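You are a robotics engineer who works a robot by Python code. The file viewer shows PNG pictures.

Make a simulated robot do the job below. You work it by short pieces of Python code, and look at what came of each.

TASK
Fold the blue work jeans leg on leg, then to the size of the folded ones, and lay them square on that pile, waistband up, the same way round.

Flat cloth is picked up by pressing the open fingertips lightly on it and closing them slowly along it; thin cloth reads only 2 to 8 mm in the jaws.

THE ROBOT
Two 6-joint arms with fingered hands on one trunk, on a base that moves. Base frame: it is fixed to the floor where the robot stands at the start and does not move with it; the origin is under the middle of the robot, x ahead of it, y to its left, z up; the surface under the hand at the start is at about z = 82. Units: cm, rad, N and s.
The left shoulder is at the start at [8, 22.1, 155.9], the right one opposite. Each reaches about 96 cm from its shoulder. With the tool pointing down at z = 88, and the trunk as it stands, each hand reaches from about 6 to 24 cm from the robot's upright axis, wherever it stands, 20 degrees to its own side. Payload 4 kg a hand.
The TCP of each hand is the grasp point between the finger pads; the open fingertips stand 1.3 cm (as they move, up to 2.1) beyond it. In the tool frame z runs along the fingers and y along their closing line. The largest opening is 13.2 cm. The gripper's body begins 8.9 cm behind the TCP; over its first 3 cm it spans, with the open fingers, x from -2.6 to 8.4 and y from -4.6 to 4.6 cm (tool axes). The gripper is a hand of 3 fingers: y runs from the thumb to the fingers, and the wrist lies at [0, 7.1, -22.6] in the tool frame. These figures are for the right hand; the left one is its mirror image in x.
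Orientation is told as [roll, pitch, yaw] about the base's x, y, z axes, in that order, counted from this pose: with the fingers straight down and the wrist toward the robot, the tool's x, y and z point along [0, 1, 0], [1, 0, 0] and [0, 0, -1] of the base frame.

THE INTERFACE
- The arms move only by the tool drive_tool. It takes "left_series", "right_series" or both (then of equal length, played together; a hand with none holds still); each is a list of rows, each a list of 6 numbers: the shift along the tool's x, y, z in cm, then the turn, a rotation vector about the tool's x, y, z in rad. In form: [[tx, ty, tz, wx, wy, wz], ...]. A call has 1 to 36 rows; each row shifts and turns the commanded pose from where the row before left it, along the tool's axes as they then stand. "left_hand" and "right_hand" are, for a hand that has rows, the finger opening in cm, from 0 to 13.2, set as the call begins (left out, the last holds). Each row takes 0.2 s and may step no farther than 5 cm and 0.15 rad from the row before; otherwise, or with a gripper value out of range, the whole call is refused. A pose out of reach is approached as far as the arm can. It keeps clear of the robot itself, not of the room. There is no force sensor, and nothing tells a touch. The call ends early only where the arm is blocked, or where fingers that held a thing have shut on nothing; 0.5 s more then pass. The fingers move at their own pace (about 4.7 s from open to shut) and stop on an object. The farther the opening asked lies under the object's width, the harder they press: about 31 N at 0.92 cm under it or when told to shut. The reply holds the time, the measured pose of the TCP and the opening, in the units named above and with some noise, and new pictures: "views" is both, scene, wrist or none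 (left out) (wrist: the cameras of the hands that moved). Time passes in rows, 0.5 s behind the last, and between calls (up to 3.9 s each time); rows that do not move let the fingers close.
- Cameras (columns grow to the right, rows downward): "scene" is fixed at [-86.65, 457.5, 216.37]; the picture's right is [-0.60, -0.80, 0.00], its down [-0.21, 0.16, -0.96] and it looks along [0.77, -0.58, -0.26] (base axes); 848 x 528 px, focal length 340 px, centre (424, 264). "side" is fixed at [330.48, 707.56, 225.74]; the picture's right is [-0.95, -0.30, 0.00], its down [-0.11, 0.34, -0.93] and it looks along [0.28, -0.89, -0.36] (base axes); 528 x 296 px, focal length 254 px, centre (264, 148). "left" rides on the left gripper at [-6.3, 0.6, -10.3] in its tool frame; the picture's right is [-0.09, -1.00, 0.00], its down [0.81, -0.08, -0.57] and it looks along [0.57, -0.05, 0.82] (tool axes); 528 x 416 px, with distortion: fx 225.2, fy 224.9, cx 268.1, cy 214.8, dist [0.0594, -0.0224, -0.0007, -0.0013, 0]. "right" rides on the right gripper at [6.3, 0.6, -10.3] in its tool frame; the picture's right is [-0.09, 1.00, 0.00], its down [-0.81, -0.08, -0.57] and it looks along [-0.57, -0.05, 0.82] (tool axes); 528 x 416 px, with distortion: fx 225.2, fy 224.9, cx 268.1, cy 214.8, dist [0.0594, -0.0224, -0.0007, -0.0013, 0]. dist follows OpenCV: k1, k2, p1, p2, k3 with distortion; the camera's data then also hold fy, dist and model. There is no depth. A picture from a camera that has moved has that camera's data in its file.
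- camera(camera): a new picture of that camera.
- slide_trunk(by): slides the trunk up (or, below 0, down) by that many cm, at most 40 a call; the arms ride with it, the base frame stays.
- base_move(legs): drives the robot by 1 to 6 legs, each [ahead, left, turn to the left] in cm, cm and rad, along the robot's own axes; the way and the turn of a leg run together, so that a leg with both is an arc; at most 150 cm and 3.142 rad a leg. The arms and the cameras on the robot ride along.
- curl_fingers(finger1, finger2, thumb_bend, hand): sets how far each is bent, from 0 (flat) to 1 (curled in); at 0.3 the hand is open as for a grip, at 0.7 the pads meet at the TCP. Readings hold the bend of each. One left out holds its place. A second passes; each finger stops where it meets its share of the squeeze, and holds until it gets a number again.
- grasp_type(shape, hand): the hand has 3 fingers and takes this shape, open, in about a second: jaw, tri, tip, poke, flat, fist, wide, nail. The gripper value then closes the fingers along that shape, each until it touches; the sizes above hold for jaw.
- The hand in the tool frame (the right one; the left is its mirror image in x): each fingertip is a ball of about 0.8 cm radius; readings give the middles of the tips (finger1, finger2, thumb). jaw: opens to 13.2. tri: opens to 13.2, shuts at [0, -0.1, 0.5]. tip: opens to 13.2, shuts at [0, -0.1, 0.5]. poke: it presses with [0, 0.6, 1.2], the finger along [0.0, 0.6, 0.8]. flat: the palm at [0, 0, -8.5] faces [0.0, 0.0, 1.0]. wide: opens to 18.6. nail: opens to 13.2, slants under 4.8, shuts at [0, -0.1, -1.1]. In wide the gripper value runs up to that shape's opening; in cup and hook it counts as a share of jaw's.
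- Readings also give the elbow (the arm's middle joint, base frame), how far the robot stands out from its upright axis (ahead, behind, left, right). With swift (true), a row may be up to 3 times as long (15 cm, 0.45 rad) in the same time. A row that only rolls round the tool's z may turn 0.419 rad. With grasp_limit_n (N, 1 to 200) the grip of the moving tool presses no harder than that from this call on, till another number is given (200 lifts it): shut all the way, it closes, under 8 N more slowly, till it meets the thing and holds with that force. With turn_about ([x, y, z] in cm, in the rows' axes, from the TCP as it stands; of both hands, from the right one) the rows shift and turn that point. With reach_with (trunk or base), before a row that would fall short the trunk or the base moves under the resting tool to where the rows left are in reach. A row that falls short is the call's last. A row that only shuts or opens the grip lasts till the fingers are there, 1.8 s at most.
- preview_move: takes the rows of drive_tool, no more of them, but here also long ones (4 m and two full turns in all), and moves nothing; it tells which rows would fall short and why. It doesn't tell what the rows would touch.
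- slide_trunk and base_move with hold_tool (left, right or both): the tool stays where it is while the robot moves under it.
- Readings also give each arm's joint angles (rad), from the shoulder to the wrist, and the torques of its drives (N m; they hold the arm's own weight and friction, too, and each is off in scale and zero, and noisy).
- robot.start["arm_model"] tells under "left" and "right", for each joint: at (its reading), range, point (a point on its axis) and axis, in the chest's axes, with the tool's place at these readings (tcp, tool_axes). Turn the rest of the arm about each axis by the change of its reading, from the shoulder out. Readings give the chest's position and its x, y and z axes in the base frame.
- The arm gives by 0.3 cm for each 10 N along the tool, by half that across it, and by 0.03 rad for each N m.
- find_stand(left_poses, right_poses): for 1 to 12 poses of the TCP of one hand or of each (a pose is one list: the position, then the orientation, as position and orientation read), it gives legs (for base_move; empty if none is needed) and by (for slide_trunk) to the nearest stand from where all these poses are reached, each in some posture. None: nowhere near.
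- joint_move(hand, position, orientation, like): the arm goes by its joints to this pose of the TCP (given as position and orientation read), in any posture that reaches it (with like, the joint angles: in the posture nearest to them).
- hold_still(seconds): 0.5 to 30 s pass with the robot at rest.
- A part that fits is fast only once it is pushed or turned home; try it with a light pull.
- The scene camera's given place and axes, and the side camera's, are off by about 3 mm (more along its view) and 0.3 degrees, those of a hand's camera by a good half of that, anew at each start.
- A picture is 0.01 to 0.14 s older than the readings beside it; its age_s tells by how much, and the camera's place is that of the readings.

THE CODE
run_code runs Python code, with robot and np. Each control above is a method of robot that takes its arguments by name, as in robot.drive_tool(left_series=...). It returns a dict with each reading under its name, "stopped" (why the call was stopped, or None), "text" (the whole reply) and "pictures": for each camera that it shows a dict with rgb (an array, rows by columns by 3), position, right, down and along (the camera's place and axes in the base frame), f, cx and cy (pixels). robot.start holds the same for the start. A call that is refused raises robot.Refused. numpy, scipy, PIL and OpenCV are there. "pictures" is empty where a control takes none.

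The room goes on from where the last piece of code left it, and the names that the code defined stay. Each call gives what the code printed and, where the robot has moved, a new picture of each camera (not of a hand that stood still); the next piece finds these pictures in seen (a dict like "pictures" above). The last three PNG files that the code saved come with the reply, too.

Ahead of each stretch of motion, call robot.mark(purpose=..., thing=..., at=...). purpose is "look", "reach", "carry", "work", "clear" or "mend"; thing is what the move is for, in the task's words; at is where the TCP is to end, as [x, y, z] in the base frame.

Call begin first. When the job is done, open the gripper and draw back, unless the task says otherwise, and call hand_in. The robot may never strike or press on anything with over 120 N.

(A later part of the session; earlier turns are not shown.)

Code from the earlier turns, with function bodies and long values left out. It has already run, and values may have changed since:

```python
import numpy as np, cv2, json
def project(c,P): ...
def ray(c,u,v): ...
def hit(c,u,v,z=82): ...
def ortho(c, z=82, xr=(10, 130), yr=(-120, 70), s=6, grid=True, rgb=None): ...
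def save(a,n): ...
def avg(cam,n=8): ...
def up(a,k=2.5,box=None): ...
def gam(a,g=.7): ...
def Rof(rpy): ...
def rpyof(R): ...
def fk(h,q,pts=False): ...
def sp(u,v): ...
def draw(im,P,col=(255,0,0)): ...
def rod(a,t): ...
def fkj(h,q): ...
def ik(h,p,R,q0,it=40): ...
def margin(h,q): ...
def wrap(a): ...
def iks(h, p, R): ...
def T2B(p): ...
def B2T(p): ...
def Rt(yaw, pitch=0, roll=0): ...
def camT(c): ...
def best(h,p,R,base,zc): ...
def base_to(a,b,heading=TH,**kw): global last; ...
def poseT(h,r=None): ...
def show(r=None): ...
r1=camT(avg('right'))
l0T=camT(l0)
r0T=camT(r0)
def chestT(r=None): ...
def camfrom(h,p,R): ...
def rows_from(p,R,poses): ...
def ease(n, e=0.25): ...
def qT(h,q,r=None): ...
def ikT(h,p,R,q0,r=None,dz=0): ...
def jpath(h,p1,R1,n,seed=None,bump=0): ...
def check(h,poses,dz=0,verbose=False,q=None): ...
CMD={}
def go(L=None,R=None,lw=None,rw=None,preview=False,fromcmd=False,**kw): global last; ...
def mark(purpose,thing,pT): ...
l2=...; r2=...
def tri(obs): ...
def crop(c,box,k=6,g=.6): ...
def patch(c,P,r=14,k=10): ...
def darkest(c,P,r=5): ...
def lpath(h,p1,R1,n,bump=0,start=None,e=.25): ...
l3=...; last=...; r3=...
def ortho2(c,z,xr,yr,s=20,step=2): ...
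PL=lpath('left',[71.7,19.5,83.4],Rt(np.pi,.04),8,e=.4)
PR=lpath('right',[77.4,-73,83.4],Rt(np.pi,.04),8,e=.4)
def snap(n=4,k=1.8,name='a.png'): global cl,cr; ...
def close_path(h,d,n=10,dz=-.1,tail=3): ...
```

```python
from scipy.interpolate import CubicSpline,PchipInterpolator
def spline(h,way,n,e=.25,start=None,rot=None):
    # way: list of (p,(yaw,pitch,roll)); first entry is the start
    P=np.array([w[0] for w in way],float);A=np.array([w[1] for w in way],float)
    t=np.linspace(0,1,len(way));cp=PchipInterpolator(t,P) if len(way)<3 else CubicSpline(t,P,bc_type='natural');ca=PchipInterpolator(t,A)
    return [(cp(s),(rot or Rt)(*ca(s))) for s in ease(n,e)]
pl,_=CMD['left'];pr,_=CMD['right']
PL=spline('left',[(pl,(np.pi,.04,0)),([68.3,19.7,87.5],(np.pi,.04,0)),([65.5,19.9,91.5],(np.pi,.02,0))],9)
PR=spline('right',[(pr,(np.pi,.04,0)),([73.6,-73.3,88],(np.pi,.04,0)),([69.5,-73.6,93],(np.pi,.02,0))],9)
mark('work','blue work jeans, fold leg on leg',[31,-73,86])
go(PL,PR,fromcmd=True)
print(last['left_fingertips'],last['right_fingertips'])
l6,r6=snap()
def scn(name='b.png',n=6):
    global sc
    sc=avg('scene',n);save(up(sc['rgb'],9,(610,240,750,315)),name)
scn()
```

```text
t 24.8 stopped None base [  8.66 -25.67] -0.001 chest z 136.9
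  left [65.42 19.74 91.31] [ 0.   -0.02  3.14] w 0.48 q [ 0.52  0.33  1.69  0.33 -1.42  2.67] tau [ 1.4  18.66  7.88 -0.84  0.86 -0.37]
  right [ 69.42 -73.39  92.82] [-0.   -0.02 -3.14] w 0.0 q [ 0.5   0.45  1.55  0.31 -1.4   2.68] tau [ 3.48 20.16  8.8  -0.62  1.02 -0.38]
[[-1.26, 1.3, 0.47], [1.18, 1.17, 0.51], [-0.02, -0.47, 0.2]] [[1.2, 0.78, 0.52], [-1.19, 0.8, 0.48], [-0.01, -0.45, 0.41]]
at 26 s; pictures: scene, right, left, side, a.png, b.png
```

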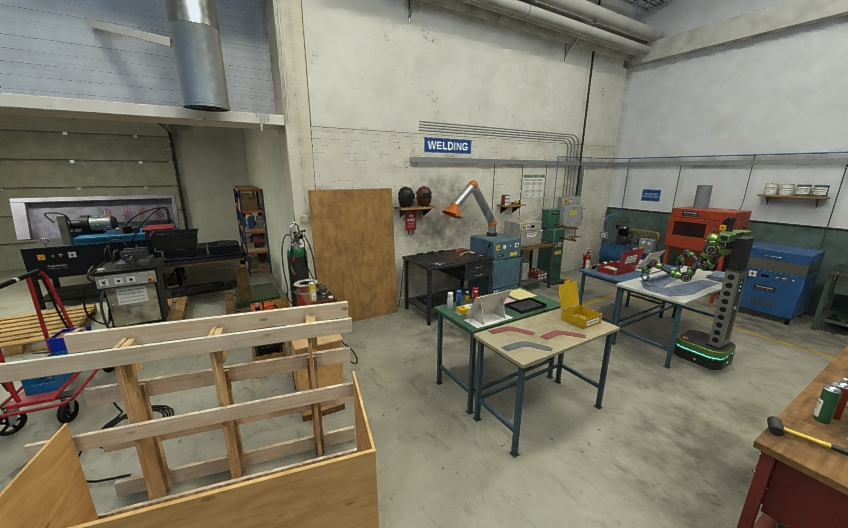

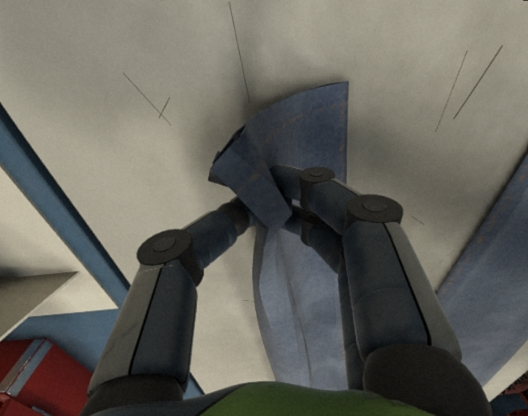

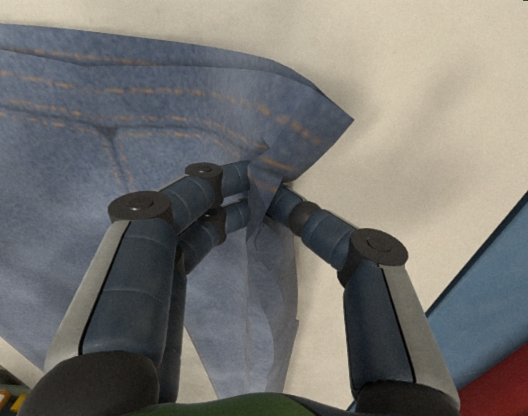

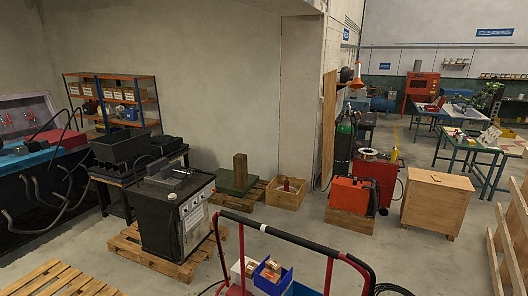

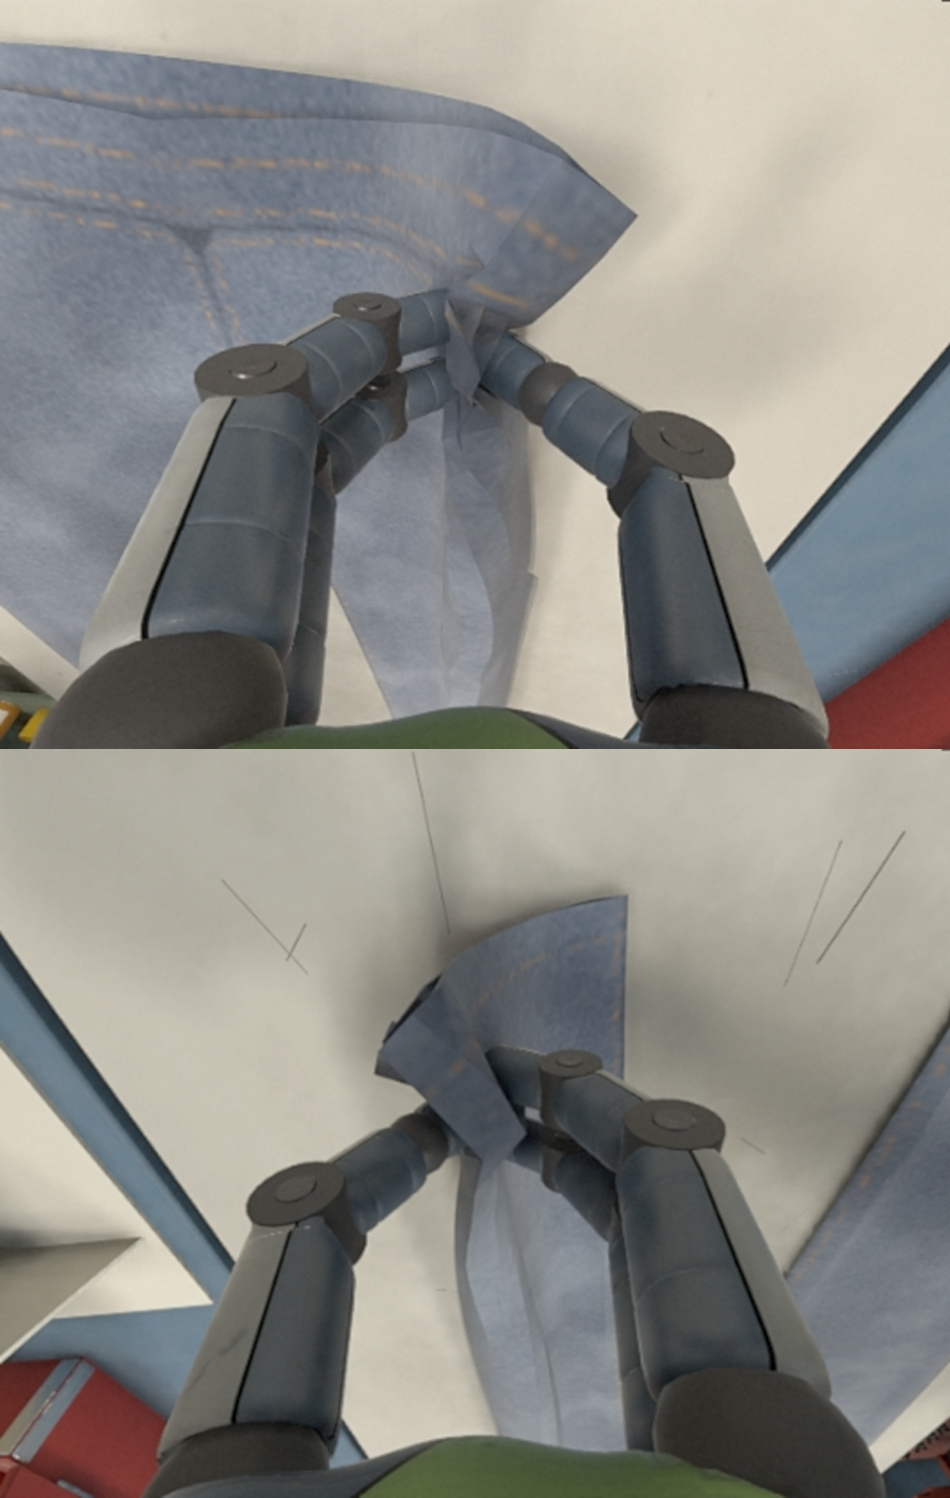

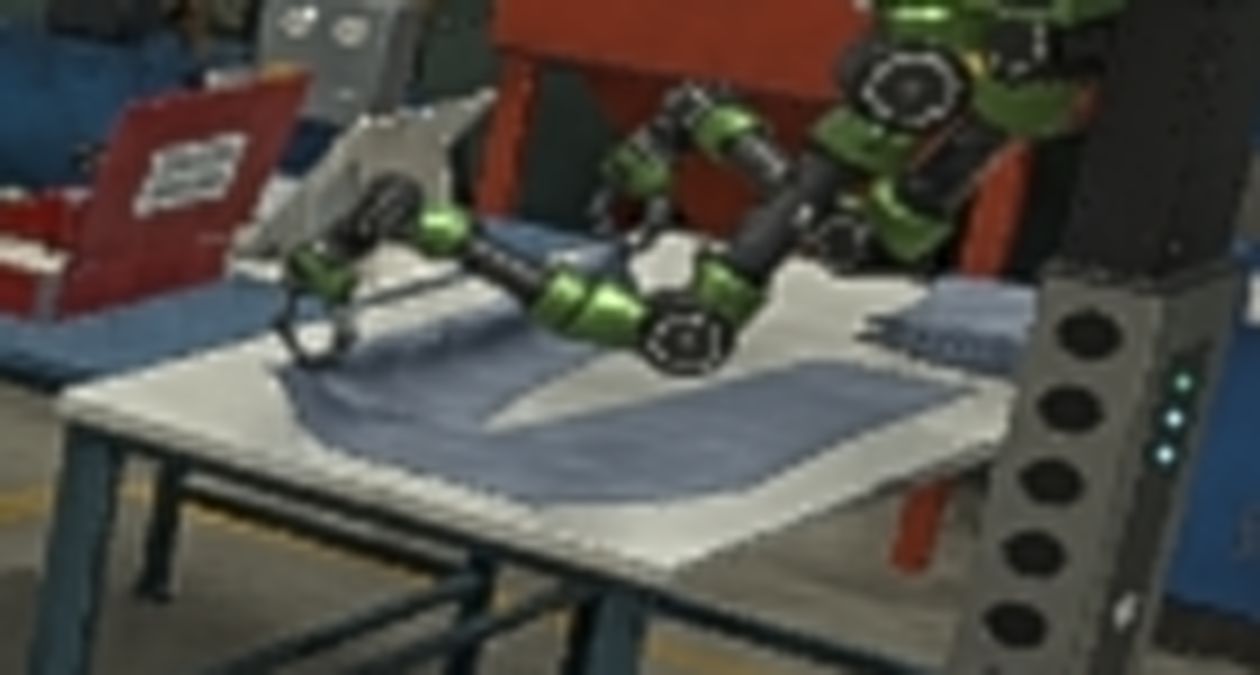

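```python
pl,_=CMD['left'];pr,_=CMD['right']
pi=np.pi
PL=spline('left',[(pl,(pi,.02,0)),([59.5,19.9,96],(pi,0,0)),([52.5,19.9,97.7],(pi,-.05,0)),([47,19.9,96.7],(pi,-.12,0)),([43,19.9,94.3],(pi,-.2,0)),([39.5,19.9,90.5],(pi,-.3,0))],24)
PR=spline('right',[(pr,(pi,.02,0)),([61.5,-73.7,99.5],(pi,0,0)),([53,-73.7,101.5],(pi,-.05,0)),([46.5,-73.7,99.5],(pi,-.12,0)),([42,-73.7,95.3],(pi,-.2,0)),([36.5,-73.7,91],(pi,-.3,0))],24)
for i in range(len(PR)):
    d=PR[i][0]-PL[i][0];D=93.6+.3*min(1,i/6);PR[i][0][1]=PL[i][0][1]-np.sqrt(D*D-d[0]**2-d[2]**2)
check('left',PL);check('right',PR)
r=go(PL,PR,fromcmd=True,preview=True)
if 'every row' in r['text']:
    go(PL,PR,fromcmd=True)
    l7,r7=snap();scn()
```

```text
left min margin 0.25 at row 17 max dq 0.06 end q [ 1.19 -0.29  2.27  0.9  -1.5   2.12] min z 90.5
right min margin 0.24 at row 10 max dq 0.08 end q [ 1.32 -0.26  2.26  0.95 -1.61  2.06] min z 91.0
left 24 max step 1.91 0.024
right 24 max step 2.51 0.024
every row is in reach
left fingertips at the last pose, as now bent (base frame): [[40.5, 16.8, 89.5], [40.3, 14.4, 89.5], [42.0, 15.4, 90.3]]
right fingertips at the last pose, as now bent (base frame): [[27.3, -78.4, 90.1], [27.6, -76.0, 90.1], [28.6, -77.4, 90.6]]
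t 31.5 stopped None base [  8.66 -25.67] -0.001 chest z 136.9
  left [39.34 19.77 90.29] [0.   0.3  3.14] w 0.46 q [ 1.2  -0.29  2.27  0.91 -1.51  2.1 ] tau [ 0.63  6.46  8.04  0.06  1.44 -0.56]
  right [ 36.36 -73.56  90.82] [-0.01  0.3   3.14] w 0.0 q [ 1.33 -0.27  2.27  0.95 -1.61  2.06] tau [ 2.11  6.1   7.74  0.31  1.41 -0.53]
at 32 s; pictures: scene, right, left, side, a.png, b.png
```

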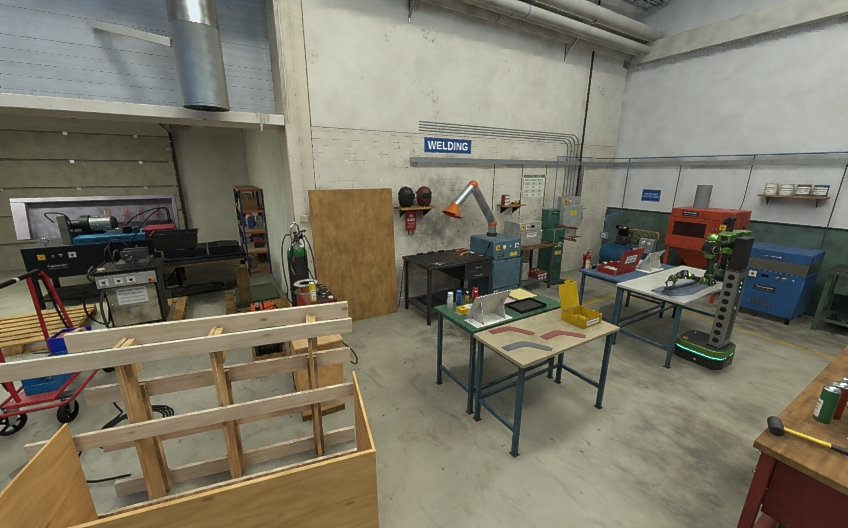

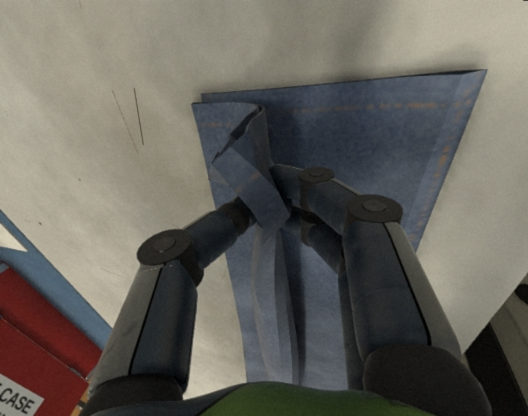

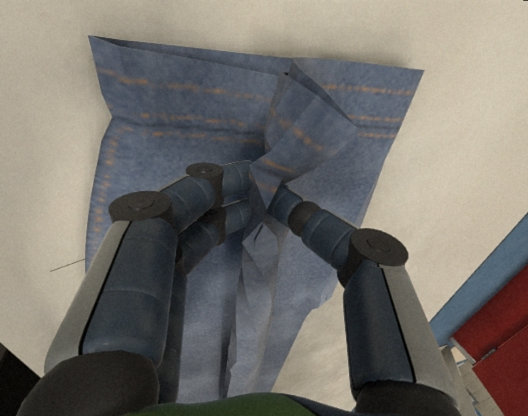

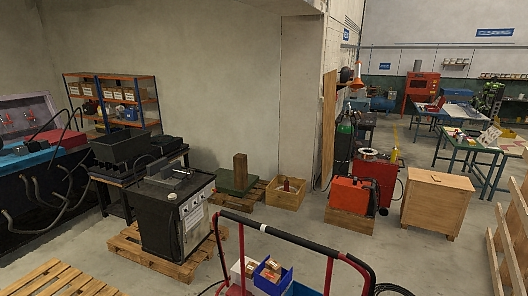

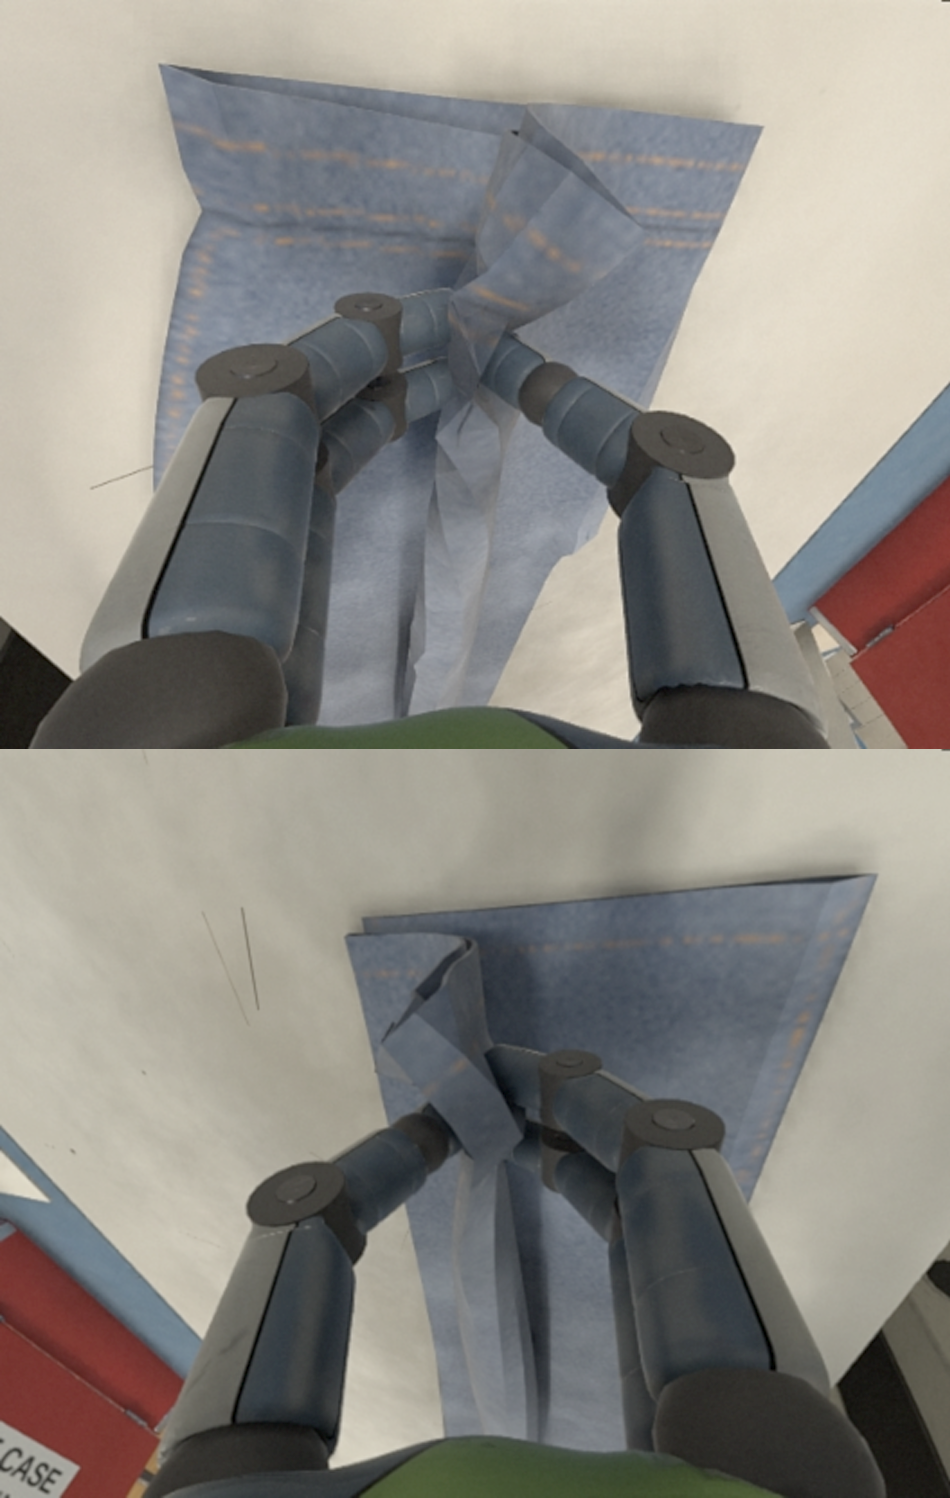

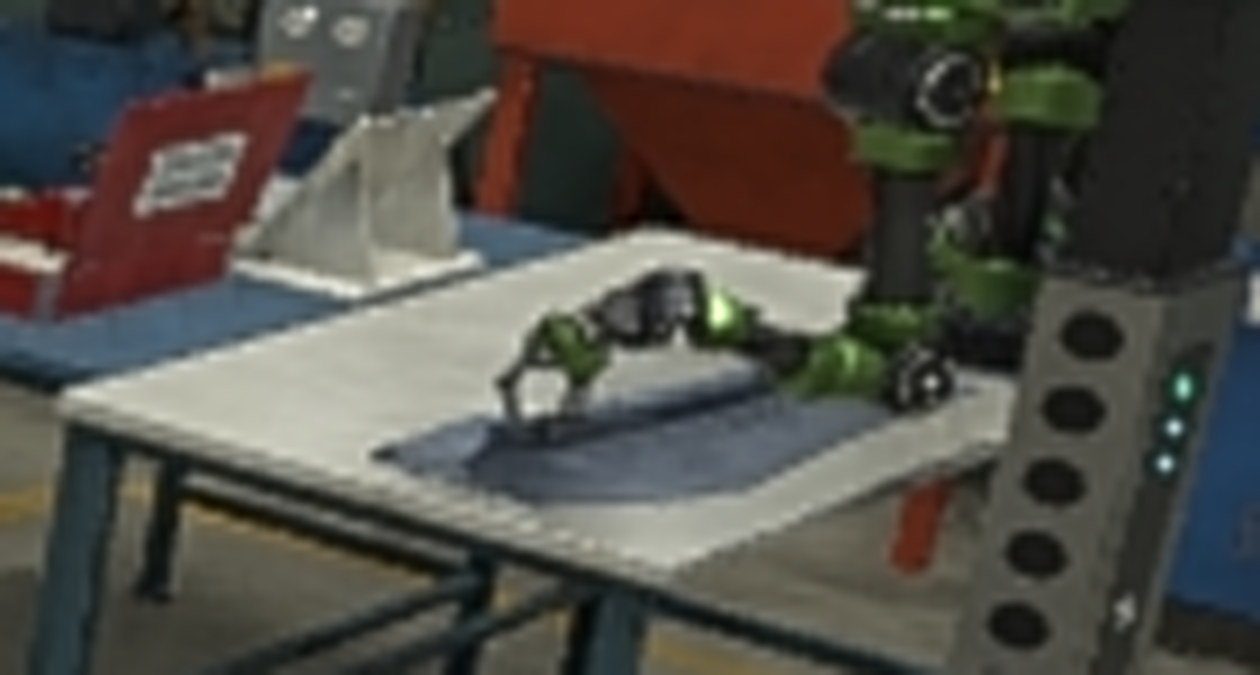

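```python
save(np.hstack([ortho2(l7,83,(20,58),(-10,30),16),ortho2(r7,83,(20,58),(-84,-44),16)]),'a.png')
print(hit(l7,423.5,70,83),hit(l7,423.5,70,84),hit(l7,88.5,36,82.8))
print(hit(r7,192,103.5,84),hit(r7,201.5,93,83),hit(r7,487,69.5,82.9))
print(last['left_elbow'],last['right_elbow'])
```

```text
[53.82 25.99 83.  ] [52.76 26.01 84.  ] [31.42 25.91 82.8 ]
[ 44.13 -77.26  84.  ] [ 43.73 -77.79  83.  ] [ 25.92 -77.88  82.9 ]
[12.8, -12.4, 99.9] [10.3, -43.3, 99.8]
at 32 s; pictures: a.png
```

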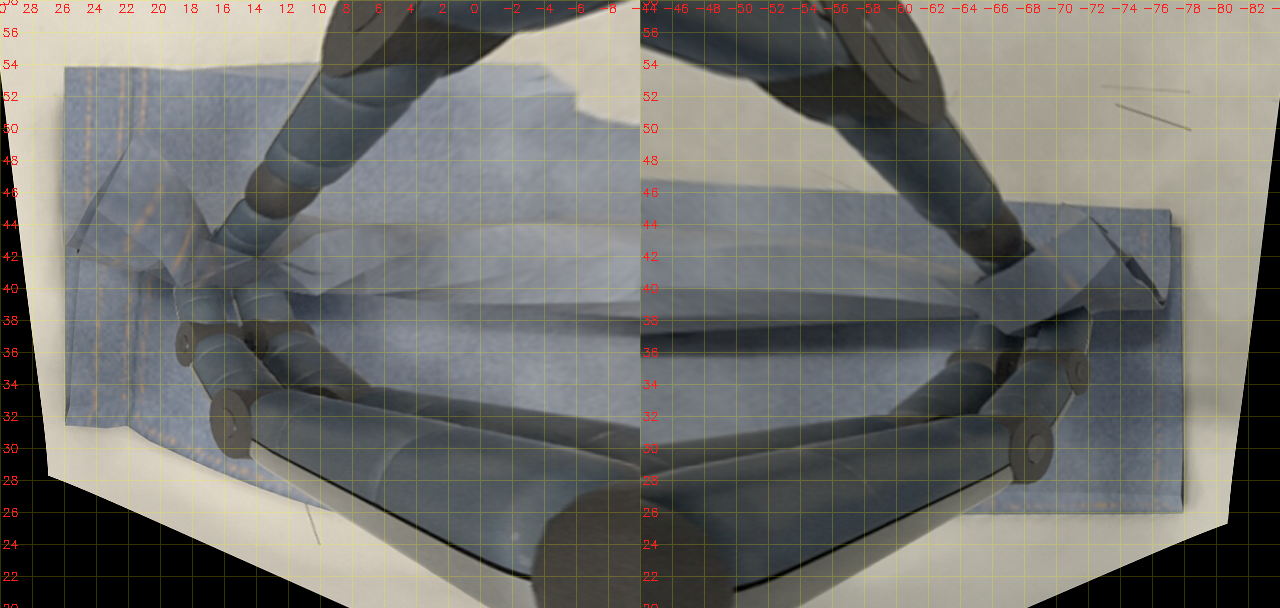

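```python
pl,_=CMD['left'];pr,_=CMD['right']
PL=spline('left',[(pl,(pi,-.3,0)),([37,19.8,88.2],(pi,-.42,0)),([35.4,19.6,86.4],(pi,-.5,0))],8,e=.35)
PR=spline('right',[(pr,(pi,-.3,0)),([33.2,-73.6,88.2],(pi,-.42,0)),([30.9,-73.4,86.3],(pi,-.5,0))],8,e=.35)
PL2=spline('left',[(PL[-1][0],(pi,-.5,0)),([31.5,19.6,86.6],(pi,-.42,0)),([28.5,20,89],(pi,-.25,0)),([30,21.5,97],(pi,-.1,0)),([36,23,104],(pi,0,0))],16)
PR2=spline('right',[(PR[-1][0],(pi,-.5,0)),([27.5,-73.4,86.5],(pi,-.38,0)),([25,-73.8,89],(pi,-.2,0)),([27,-76,97],(pi,-.05,0)),([34,-79,103],(pi,0,0))],16)
check('left',PL+PL2);check('right',PR+PR2)
r=go(PL+PL2,PR+PR2,fromcmd=True,preview=True)
if 'every row' in r['text']:
    go(PL,PR,fromcmd=True)
    l8,r8=snap()
```

```text
left min margin -0.08 at row 23 max dq 0.12 end q [ 1.13  0.11  2.45  0.73 -2.08  2.53] min z 86.4
right min margin -0.07 at row 23 max dq 0.11 end q [ 1.24  0.15  2.35  0.77 -2.08  2.44] min z 86.3
left 24 max step 2.85 0.057
right 24 max step 2.94 0.059
left hand would fall short: row 21, 22, 23 (row 21: joint 5 at its end (1 is at the shoulder); short by 0.5 cm and 0.017 rad; the last pose is in reach with the trunk moved by 5.0 cm; with reach_with the robot looks for a place from which the rows are in reach)
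right hand would fall short: row 19, 20, 22 (row 19: joint 5 at its end (1 is at the shoulder); short by 0.6 cm and 0.0 rad; the last pose is in reach with the trunk moved by 5.0 cm; with reach_with the robot looks for a place from which the rows are in reach)
left fingertips at the last pose, as now bent (base frame): [[37.1, 20.3, 103.3], [37.0, 17.9, 103.3], [38.8, 18.9, 103.6]]
right fingertips at the last pose, as now bent (base frame): [[24.0, -83.2, 102.3], [24.3, -80.8, 102.3], [25.4, -82.1, 102.4]]
at 32 s; pictures: scene, side
```

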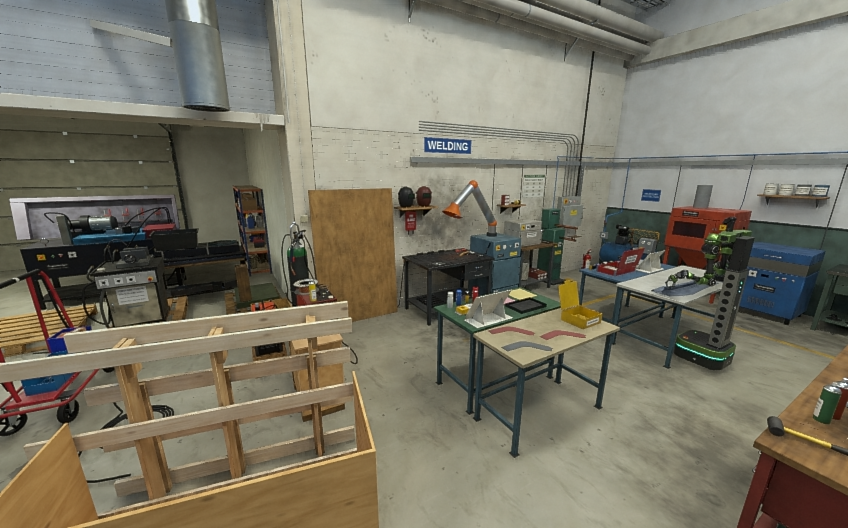

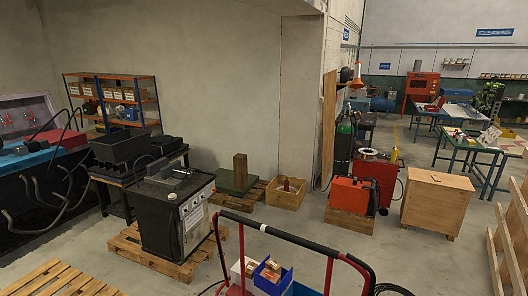

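```python
go(PL,PR,fromcmd=True)
l8,r8=snap(name='b.png')
mark('clear','blue work jeans, let go of the side seam',[25,-73.8,89])
go([PL[-1]]*6,[PR[-1]]*6,lw=4.5,rw=4.5,fromcmd=True)
l9,r9=snap()
```

```text
t 34.2 stopped None base [  8.66 -25.67] -0.001 chest z 136.91
  left [35.32 19.61 86.3 ] [0.   0.5  3.14] w 0.46 q [ 1.51 -0.38  2.12  1.19 -1.58  1.75] tau [-0.43  3.99  7.98  0.63  0.54 -0.16]
  right [ 30.81 -73.12  86.14] [-0.    0.5   3.14] w 0.0 q [ 1.69 -0.35  2.1   1.22 -1.74  1.7 ] tau [ 1.75  4.07  8.09  0.76  0.62 -0.23]
t 36.9 stopped None base [  8.66 -25.67] -0.001 chest z 136.91
  left [35.34 19.65 86.23] [0.   0.5  3.14] w 4.51 q [ 1.5  -0.38  2.12  1.19 -1.58  1.75] tau [-1.21  2.42  7.    0.76  0.21 -0.06]
  right [ 30.79 -73.17  86.14] [-0.    0.5   3.14] w 4.67 q [ 1.68 -0.35  2.09  1.22 -1.74  1.7 ] tau [ 0.59  2.55  7.45  0.8   0.23 -0.02]
at 37 s; pictures: scene, right, left, side, b.png, a.png
```

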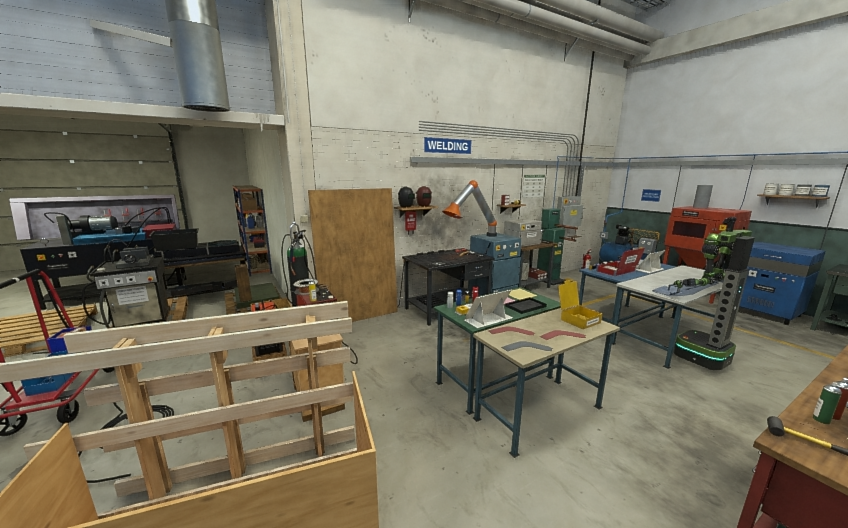

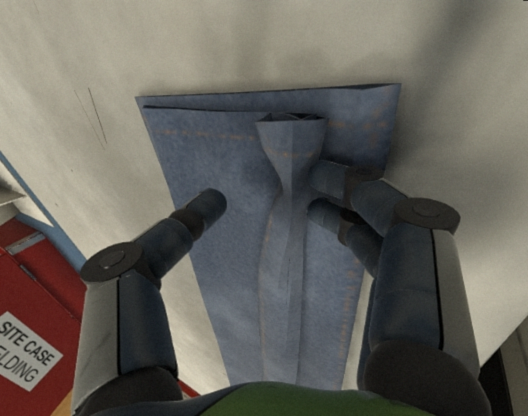

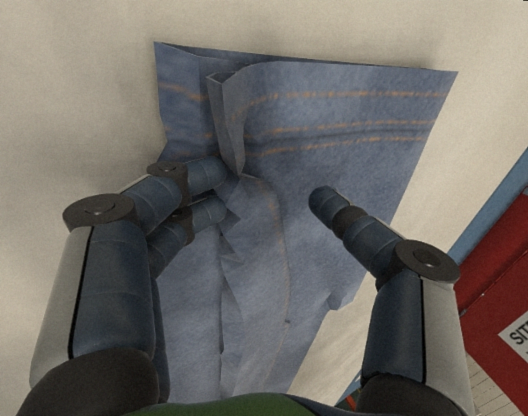

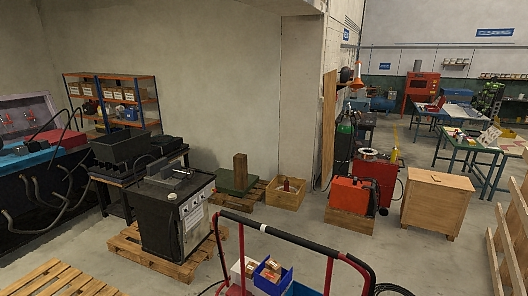

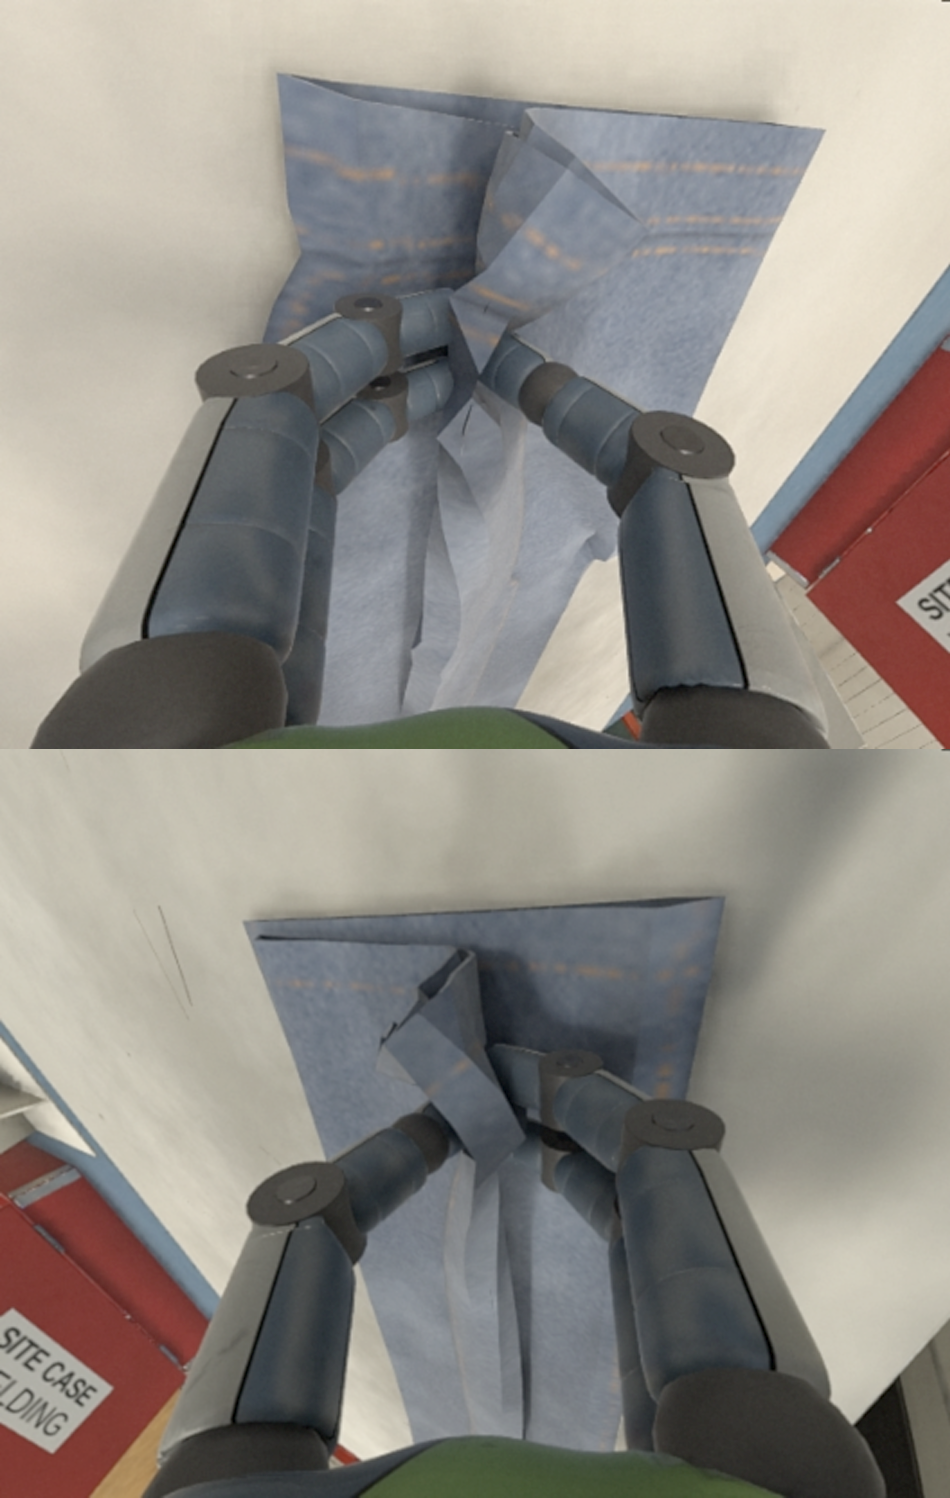

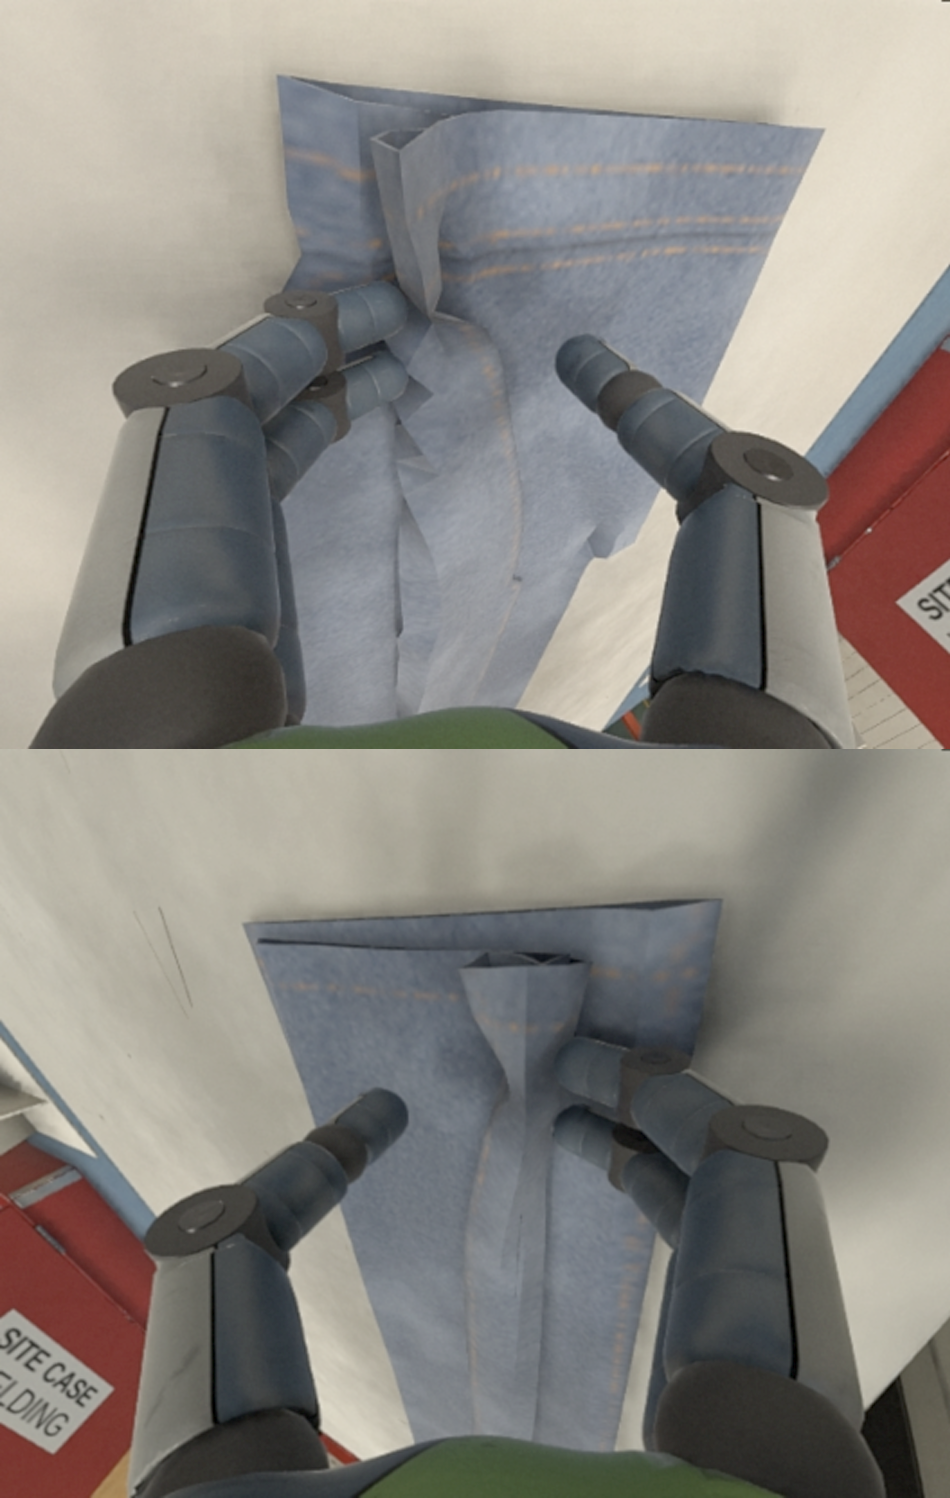

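```python
save(np.vstack([np.hstack([ortho2(l9,z,(20,58),(-20,30),13),ortho2(r9,z,(20,58),(-84,-34),13)]) for z in (83,85)]),'a.png')
def tips(h,r=None):
    r=r or last;p,R=poseT(h,r);return np.array([p+R@np.array(t) for t in r[h+'_fingertips']])
print(tips('left'),tips('right'))
save(gam(np.vstack([up(l9['rgb'],3.2,(120,30,470,230)),up(l9['rgb'],3.2,(120,216,470,416))])),'b.png')
```

```text
[[32.84 20.88 84.34]
 [32.8  18.48 84.26]
 [38.31 19.68 87.39]] [[ 28.32 -74.35  84.28]
 [ 28.28 -71.98  84.23]
 [ 33.9  -73.19  87.3 ]]
at 37 s; pictures: a.png, b.png
```

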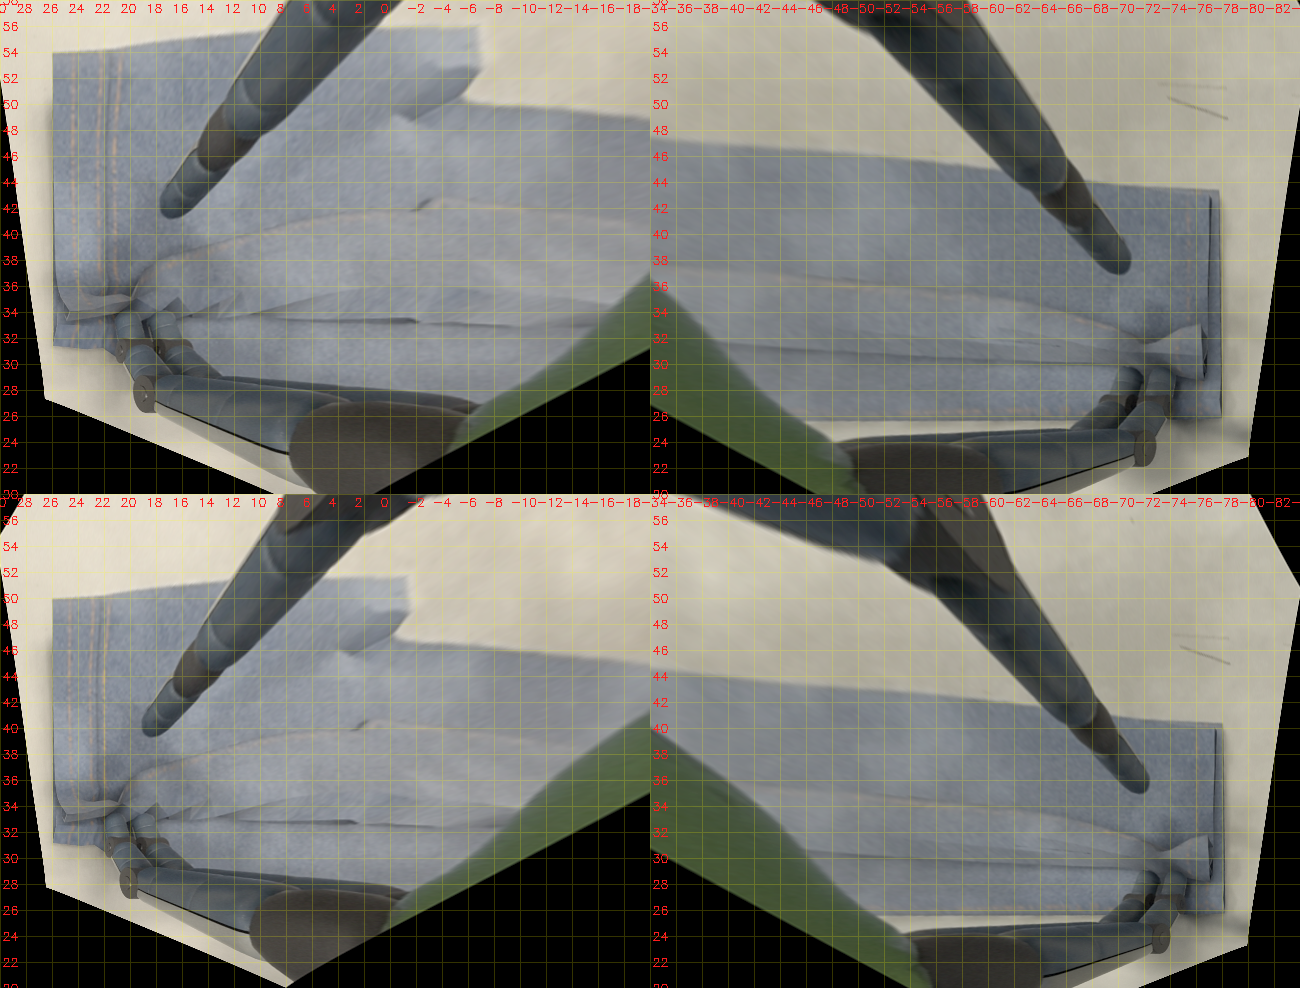

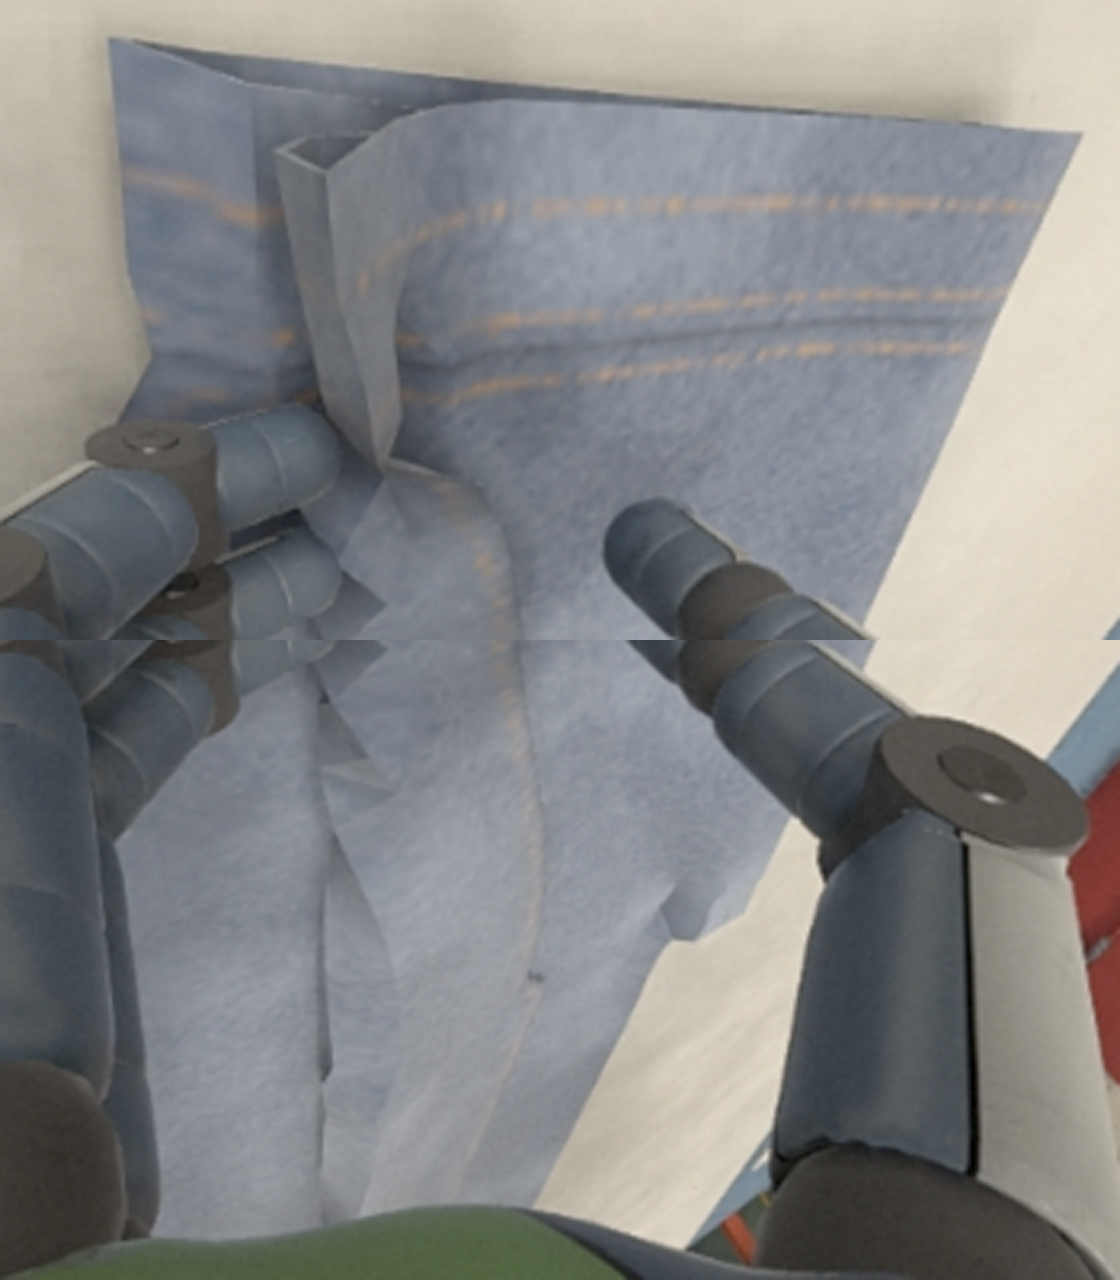

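```python
def tcp_for_tip(tip_world,R,tip_tool): return np.array(tip_world,float)-R@np.array(tip_tool,float)
TH9=[0,-5.6,.4]
for h,b,sg in (('left',3,1),('right',-54,-1)):
  for yaw in (pi,2.85):
    for pit in (.2,.45):
        R=Rt(sg*yaw,pit)
        P=[(tcp_for_tip([a,b,z],R,TH9),R) for a,z in [(44,91),(44,84.2),(38,84.2),(32,85),(26,86),(22,86)]]
        print(h,yaw,pit,end=' ');check(h,P)
```

```text
left 3.141592653589793 0.2 left min margin -0.03 at row 4 max dq 1.17 end q [ 1.87 -0.91  2.59  0.49 -1.81  1.36] min z 85.7
left 3.141592653589793 0.45 left min margin -0.05 at row 5 max dq 1.25 end q [ 1.02 -0.87  2.62  0.21 -1.62  2.15] min z 87.0
left 2.85 0.2 left min margin -0.0 at row 5 max dq 1.02 end q [ 1.72 -0.78  2.56  0.48 -2.01  1.31] min z 85.7
left 2.85 0.45 left min margin -0.05 at row 0 max dq 1.13 end q [ 1.15 -0.74  2.57  0.29 -1.9   1.84] min z 86.9
right 3.141592653589793 0.2 right min margin -0.04 at row 5 max dq 1.4 end q [ 1.91 -0.94  2.6   0.48 -1.8   1.31] min z 85.7
right 3.141592653589793 0.45 right min margin -0.06 at row 5 max dq 1.47 end q [ 0.93 -0.9   2.62  0.2  -1.58  2.22] min z 87.0
right 2.85 0.2 right min margin -0.0 at row 5 max dq 1.25 end q [ 1.73 -0.81  2.57  0.47 -1.99  1.28] min z 85.7
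right 2.85 0.45 right min margin -0.04 at row 0 max dq 1.34 end q [ 1.1  -0.77  2.58  0.3  -1.87  1.87] min z 86.9
at 37 s; pictures: none, as the robot has not moved
```

```python
pl,_=CMD['left'];pr,_=CMD['right']
PL=spline('left',[(pl,(pi,-.5,0)),([33,19.3,85.7],(pi,-.25,0)),([29.3,19,85.7],(pi,-.08,0)),([26.5,19,87.2],(pi,0,0)),([26.5,19,93],(pi,0,0))],14)
PR=spline('right',[(pr,(pi,-.5,0)),([28.6,-73.2,85.6],(pi,-.25,0)),([25,-73,85.6],(pi,-.08,0)),([22.5,-73,87.2],(pi,0,0)),([23.5,-73,93],(pi,0,0))],14)
check('left',PL);check('right',PR)
for (p,R) in PR[::2]: print(p+R@[0,-3.1,.4],p+R@[0,3.1,.5])
r=go(PL,PR,fromcmd=True,preview=True)
if 'every row' in r['text']:
    go(PL,PR,fromcmd=True)
    l10,r10=snap();scn()
```

```text
left min margin 0.08 at row 13 max dq 0.08 end q [ 1.43 -0.3   2.45  0.74 -1.92  2.06] min z 85.6
right min margin 0.0 at row 13 max dq 0.08 end q [ 1.56 -0.25  2.41  0.78 -2.01  1.98] min z 85.5
[ 33.65 -73.38  87.26] [ 28.17 -73.38  84.36]
[ 32.7  -73.28  86.47] [ 26.89 -73.28  84.32]
[ 30.72 -73.13  85.71] [ 24.65 -73.13  84.44]
[ 28.12 -73.    85.45] [ 21.95 -73.    84.85]
[ 26.02 -72.99  85.95] [ 19.82 -72.99  85.79]
[ 25.67 -73.01  88.7 ] [ 19.47 -73.01  88.6 ]
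[ 26.41 -73.    91.9 ] [ 20.21 -73.    91.8 ]
left 14 max step 1.86 0.079
right 14 max step 1.9 0.079
every row is in reach
left fingertips at the last pose, as now bent (base frame): [[25.5, 17.6, 92.3], [25.2, 15.2, 92.3], [31.6, 15.7, 92.5]]
right fingertips at the last pose, as now bent (base frame): [[12.0, -75.7, 92.3], [12.3, -73.3, 92.3], [18.4, -75.2, 92.4]]
t 40.2 stopped None base [  8.66 -25.67] -0.001 chest z 136.9
  left [26.41 19.12 92.85] [0.   0.   3.14] w 4.49 q [ 1.46 -0.3   2.44  0.76 -1.94  2.04] tau [-0.54  3.72  7.    0.34  0.11  0.04]
  right [ 23.46 -72.72  92.74] [0.   0.   3.14] w 4.67 q [ 1.58 -0.27  2.42  0.79 -2.01  1.96] tau [0.61 3.99 7.03 0.47 0.19 0.02]
at 40 s; pictures: scene, right, left, side, a.png, b.png
```

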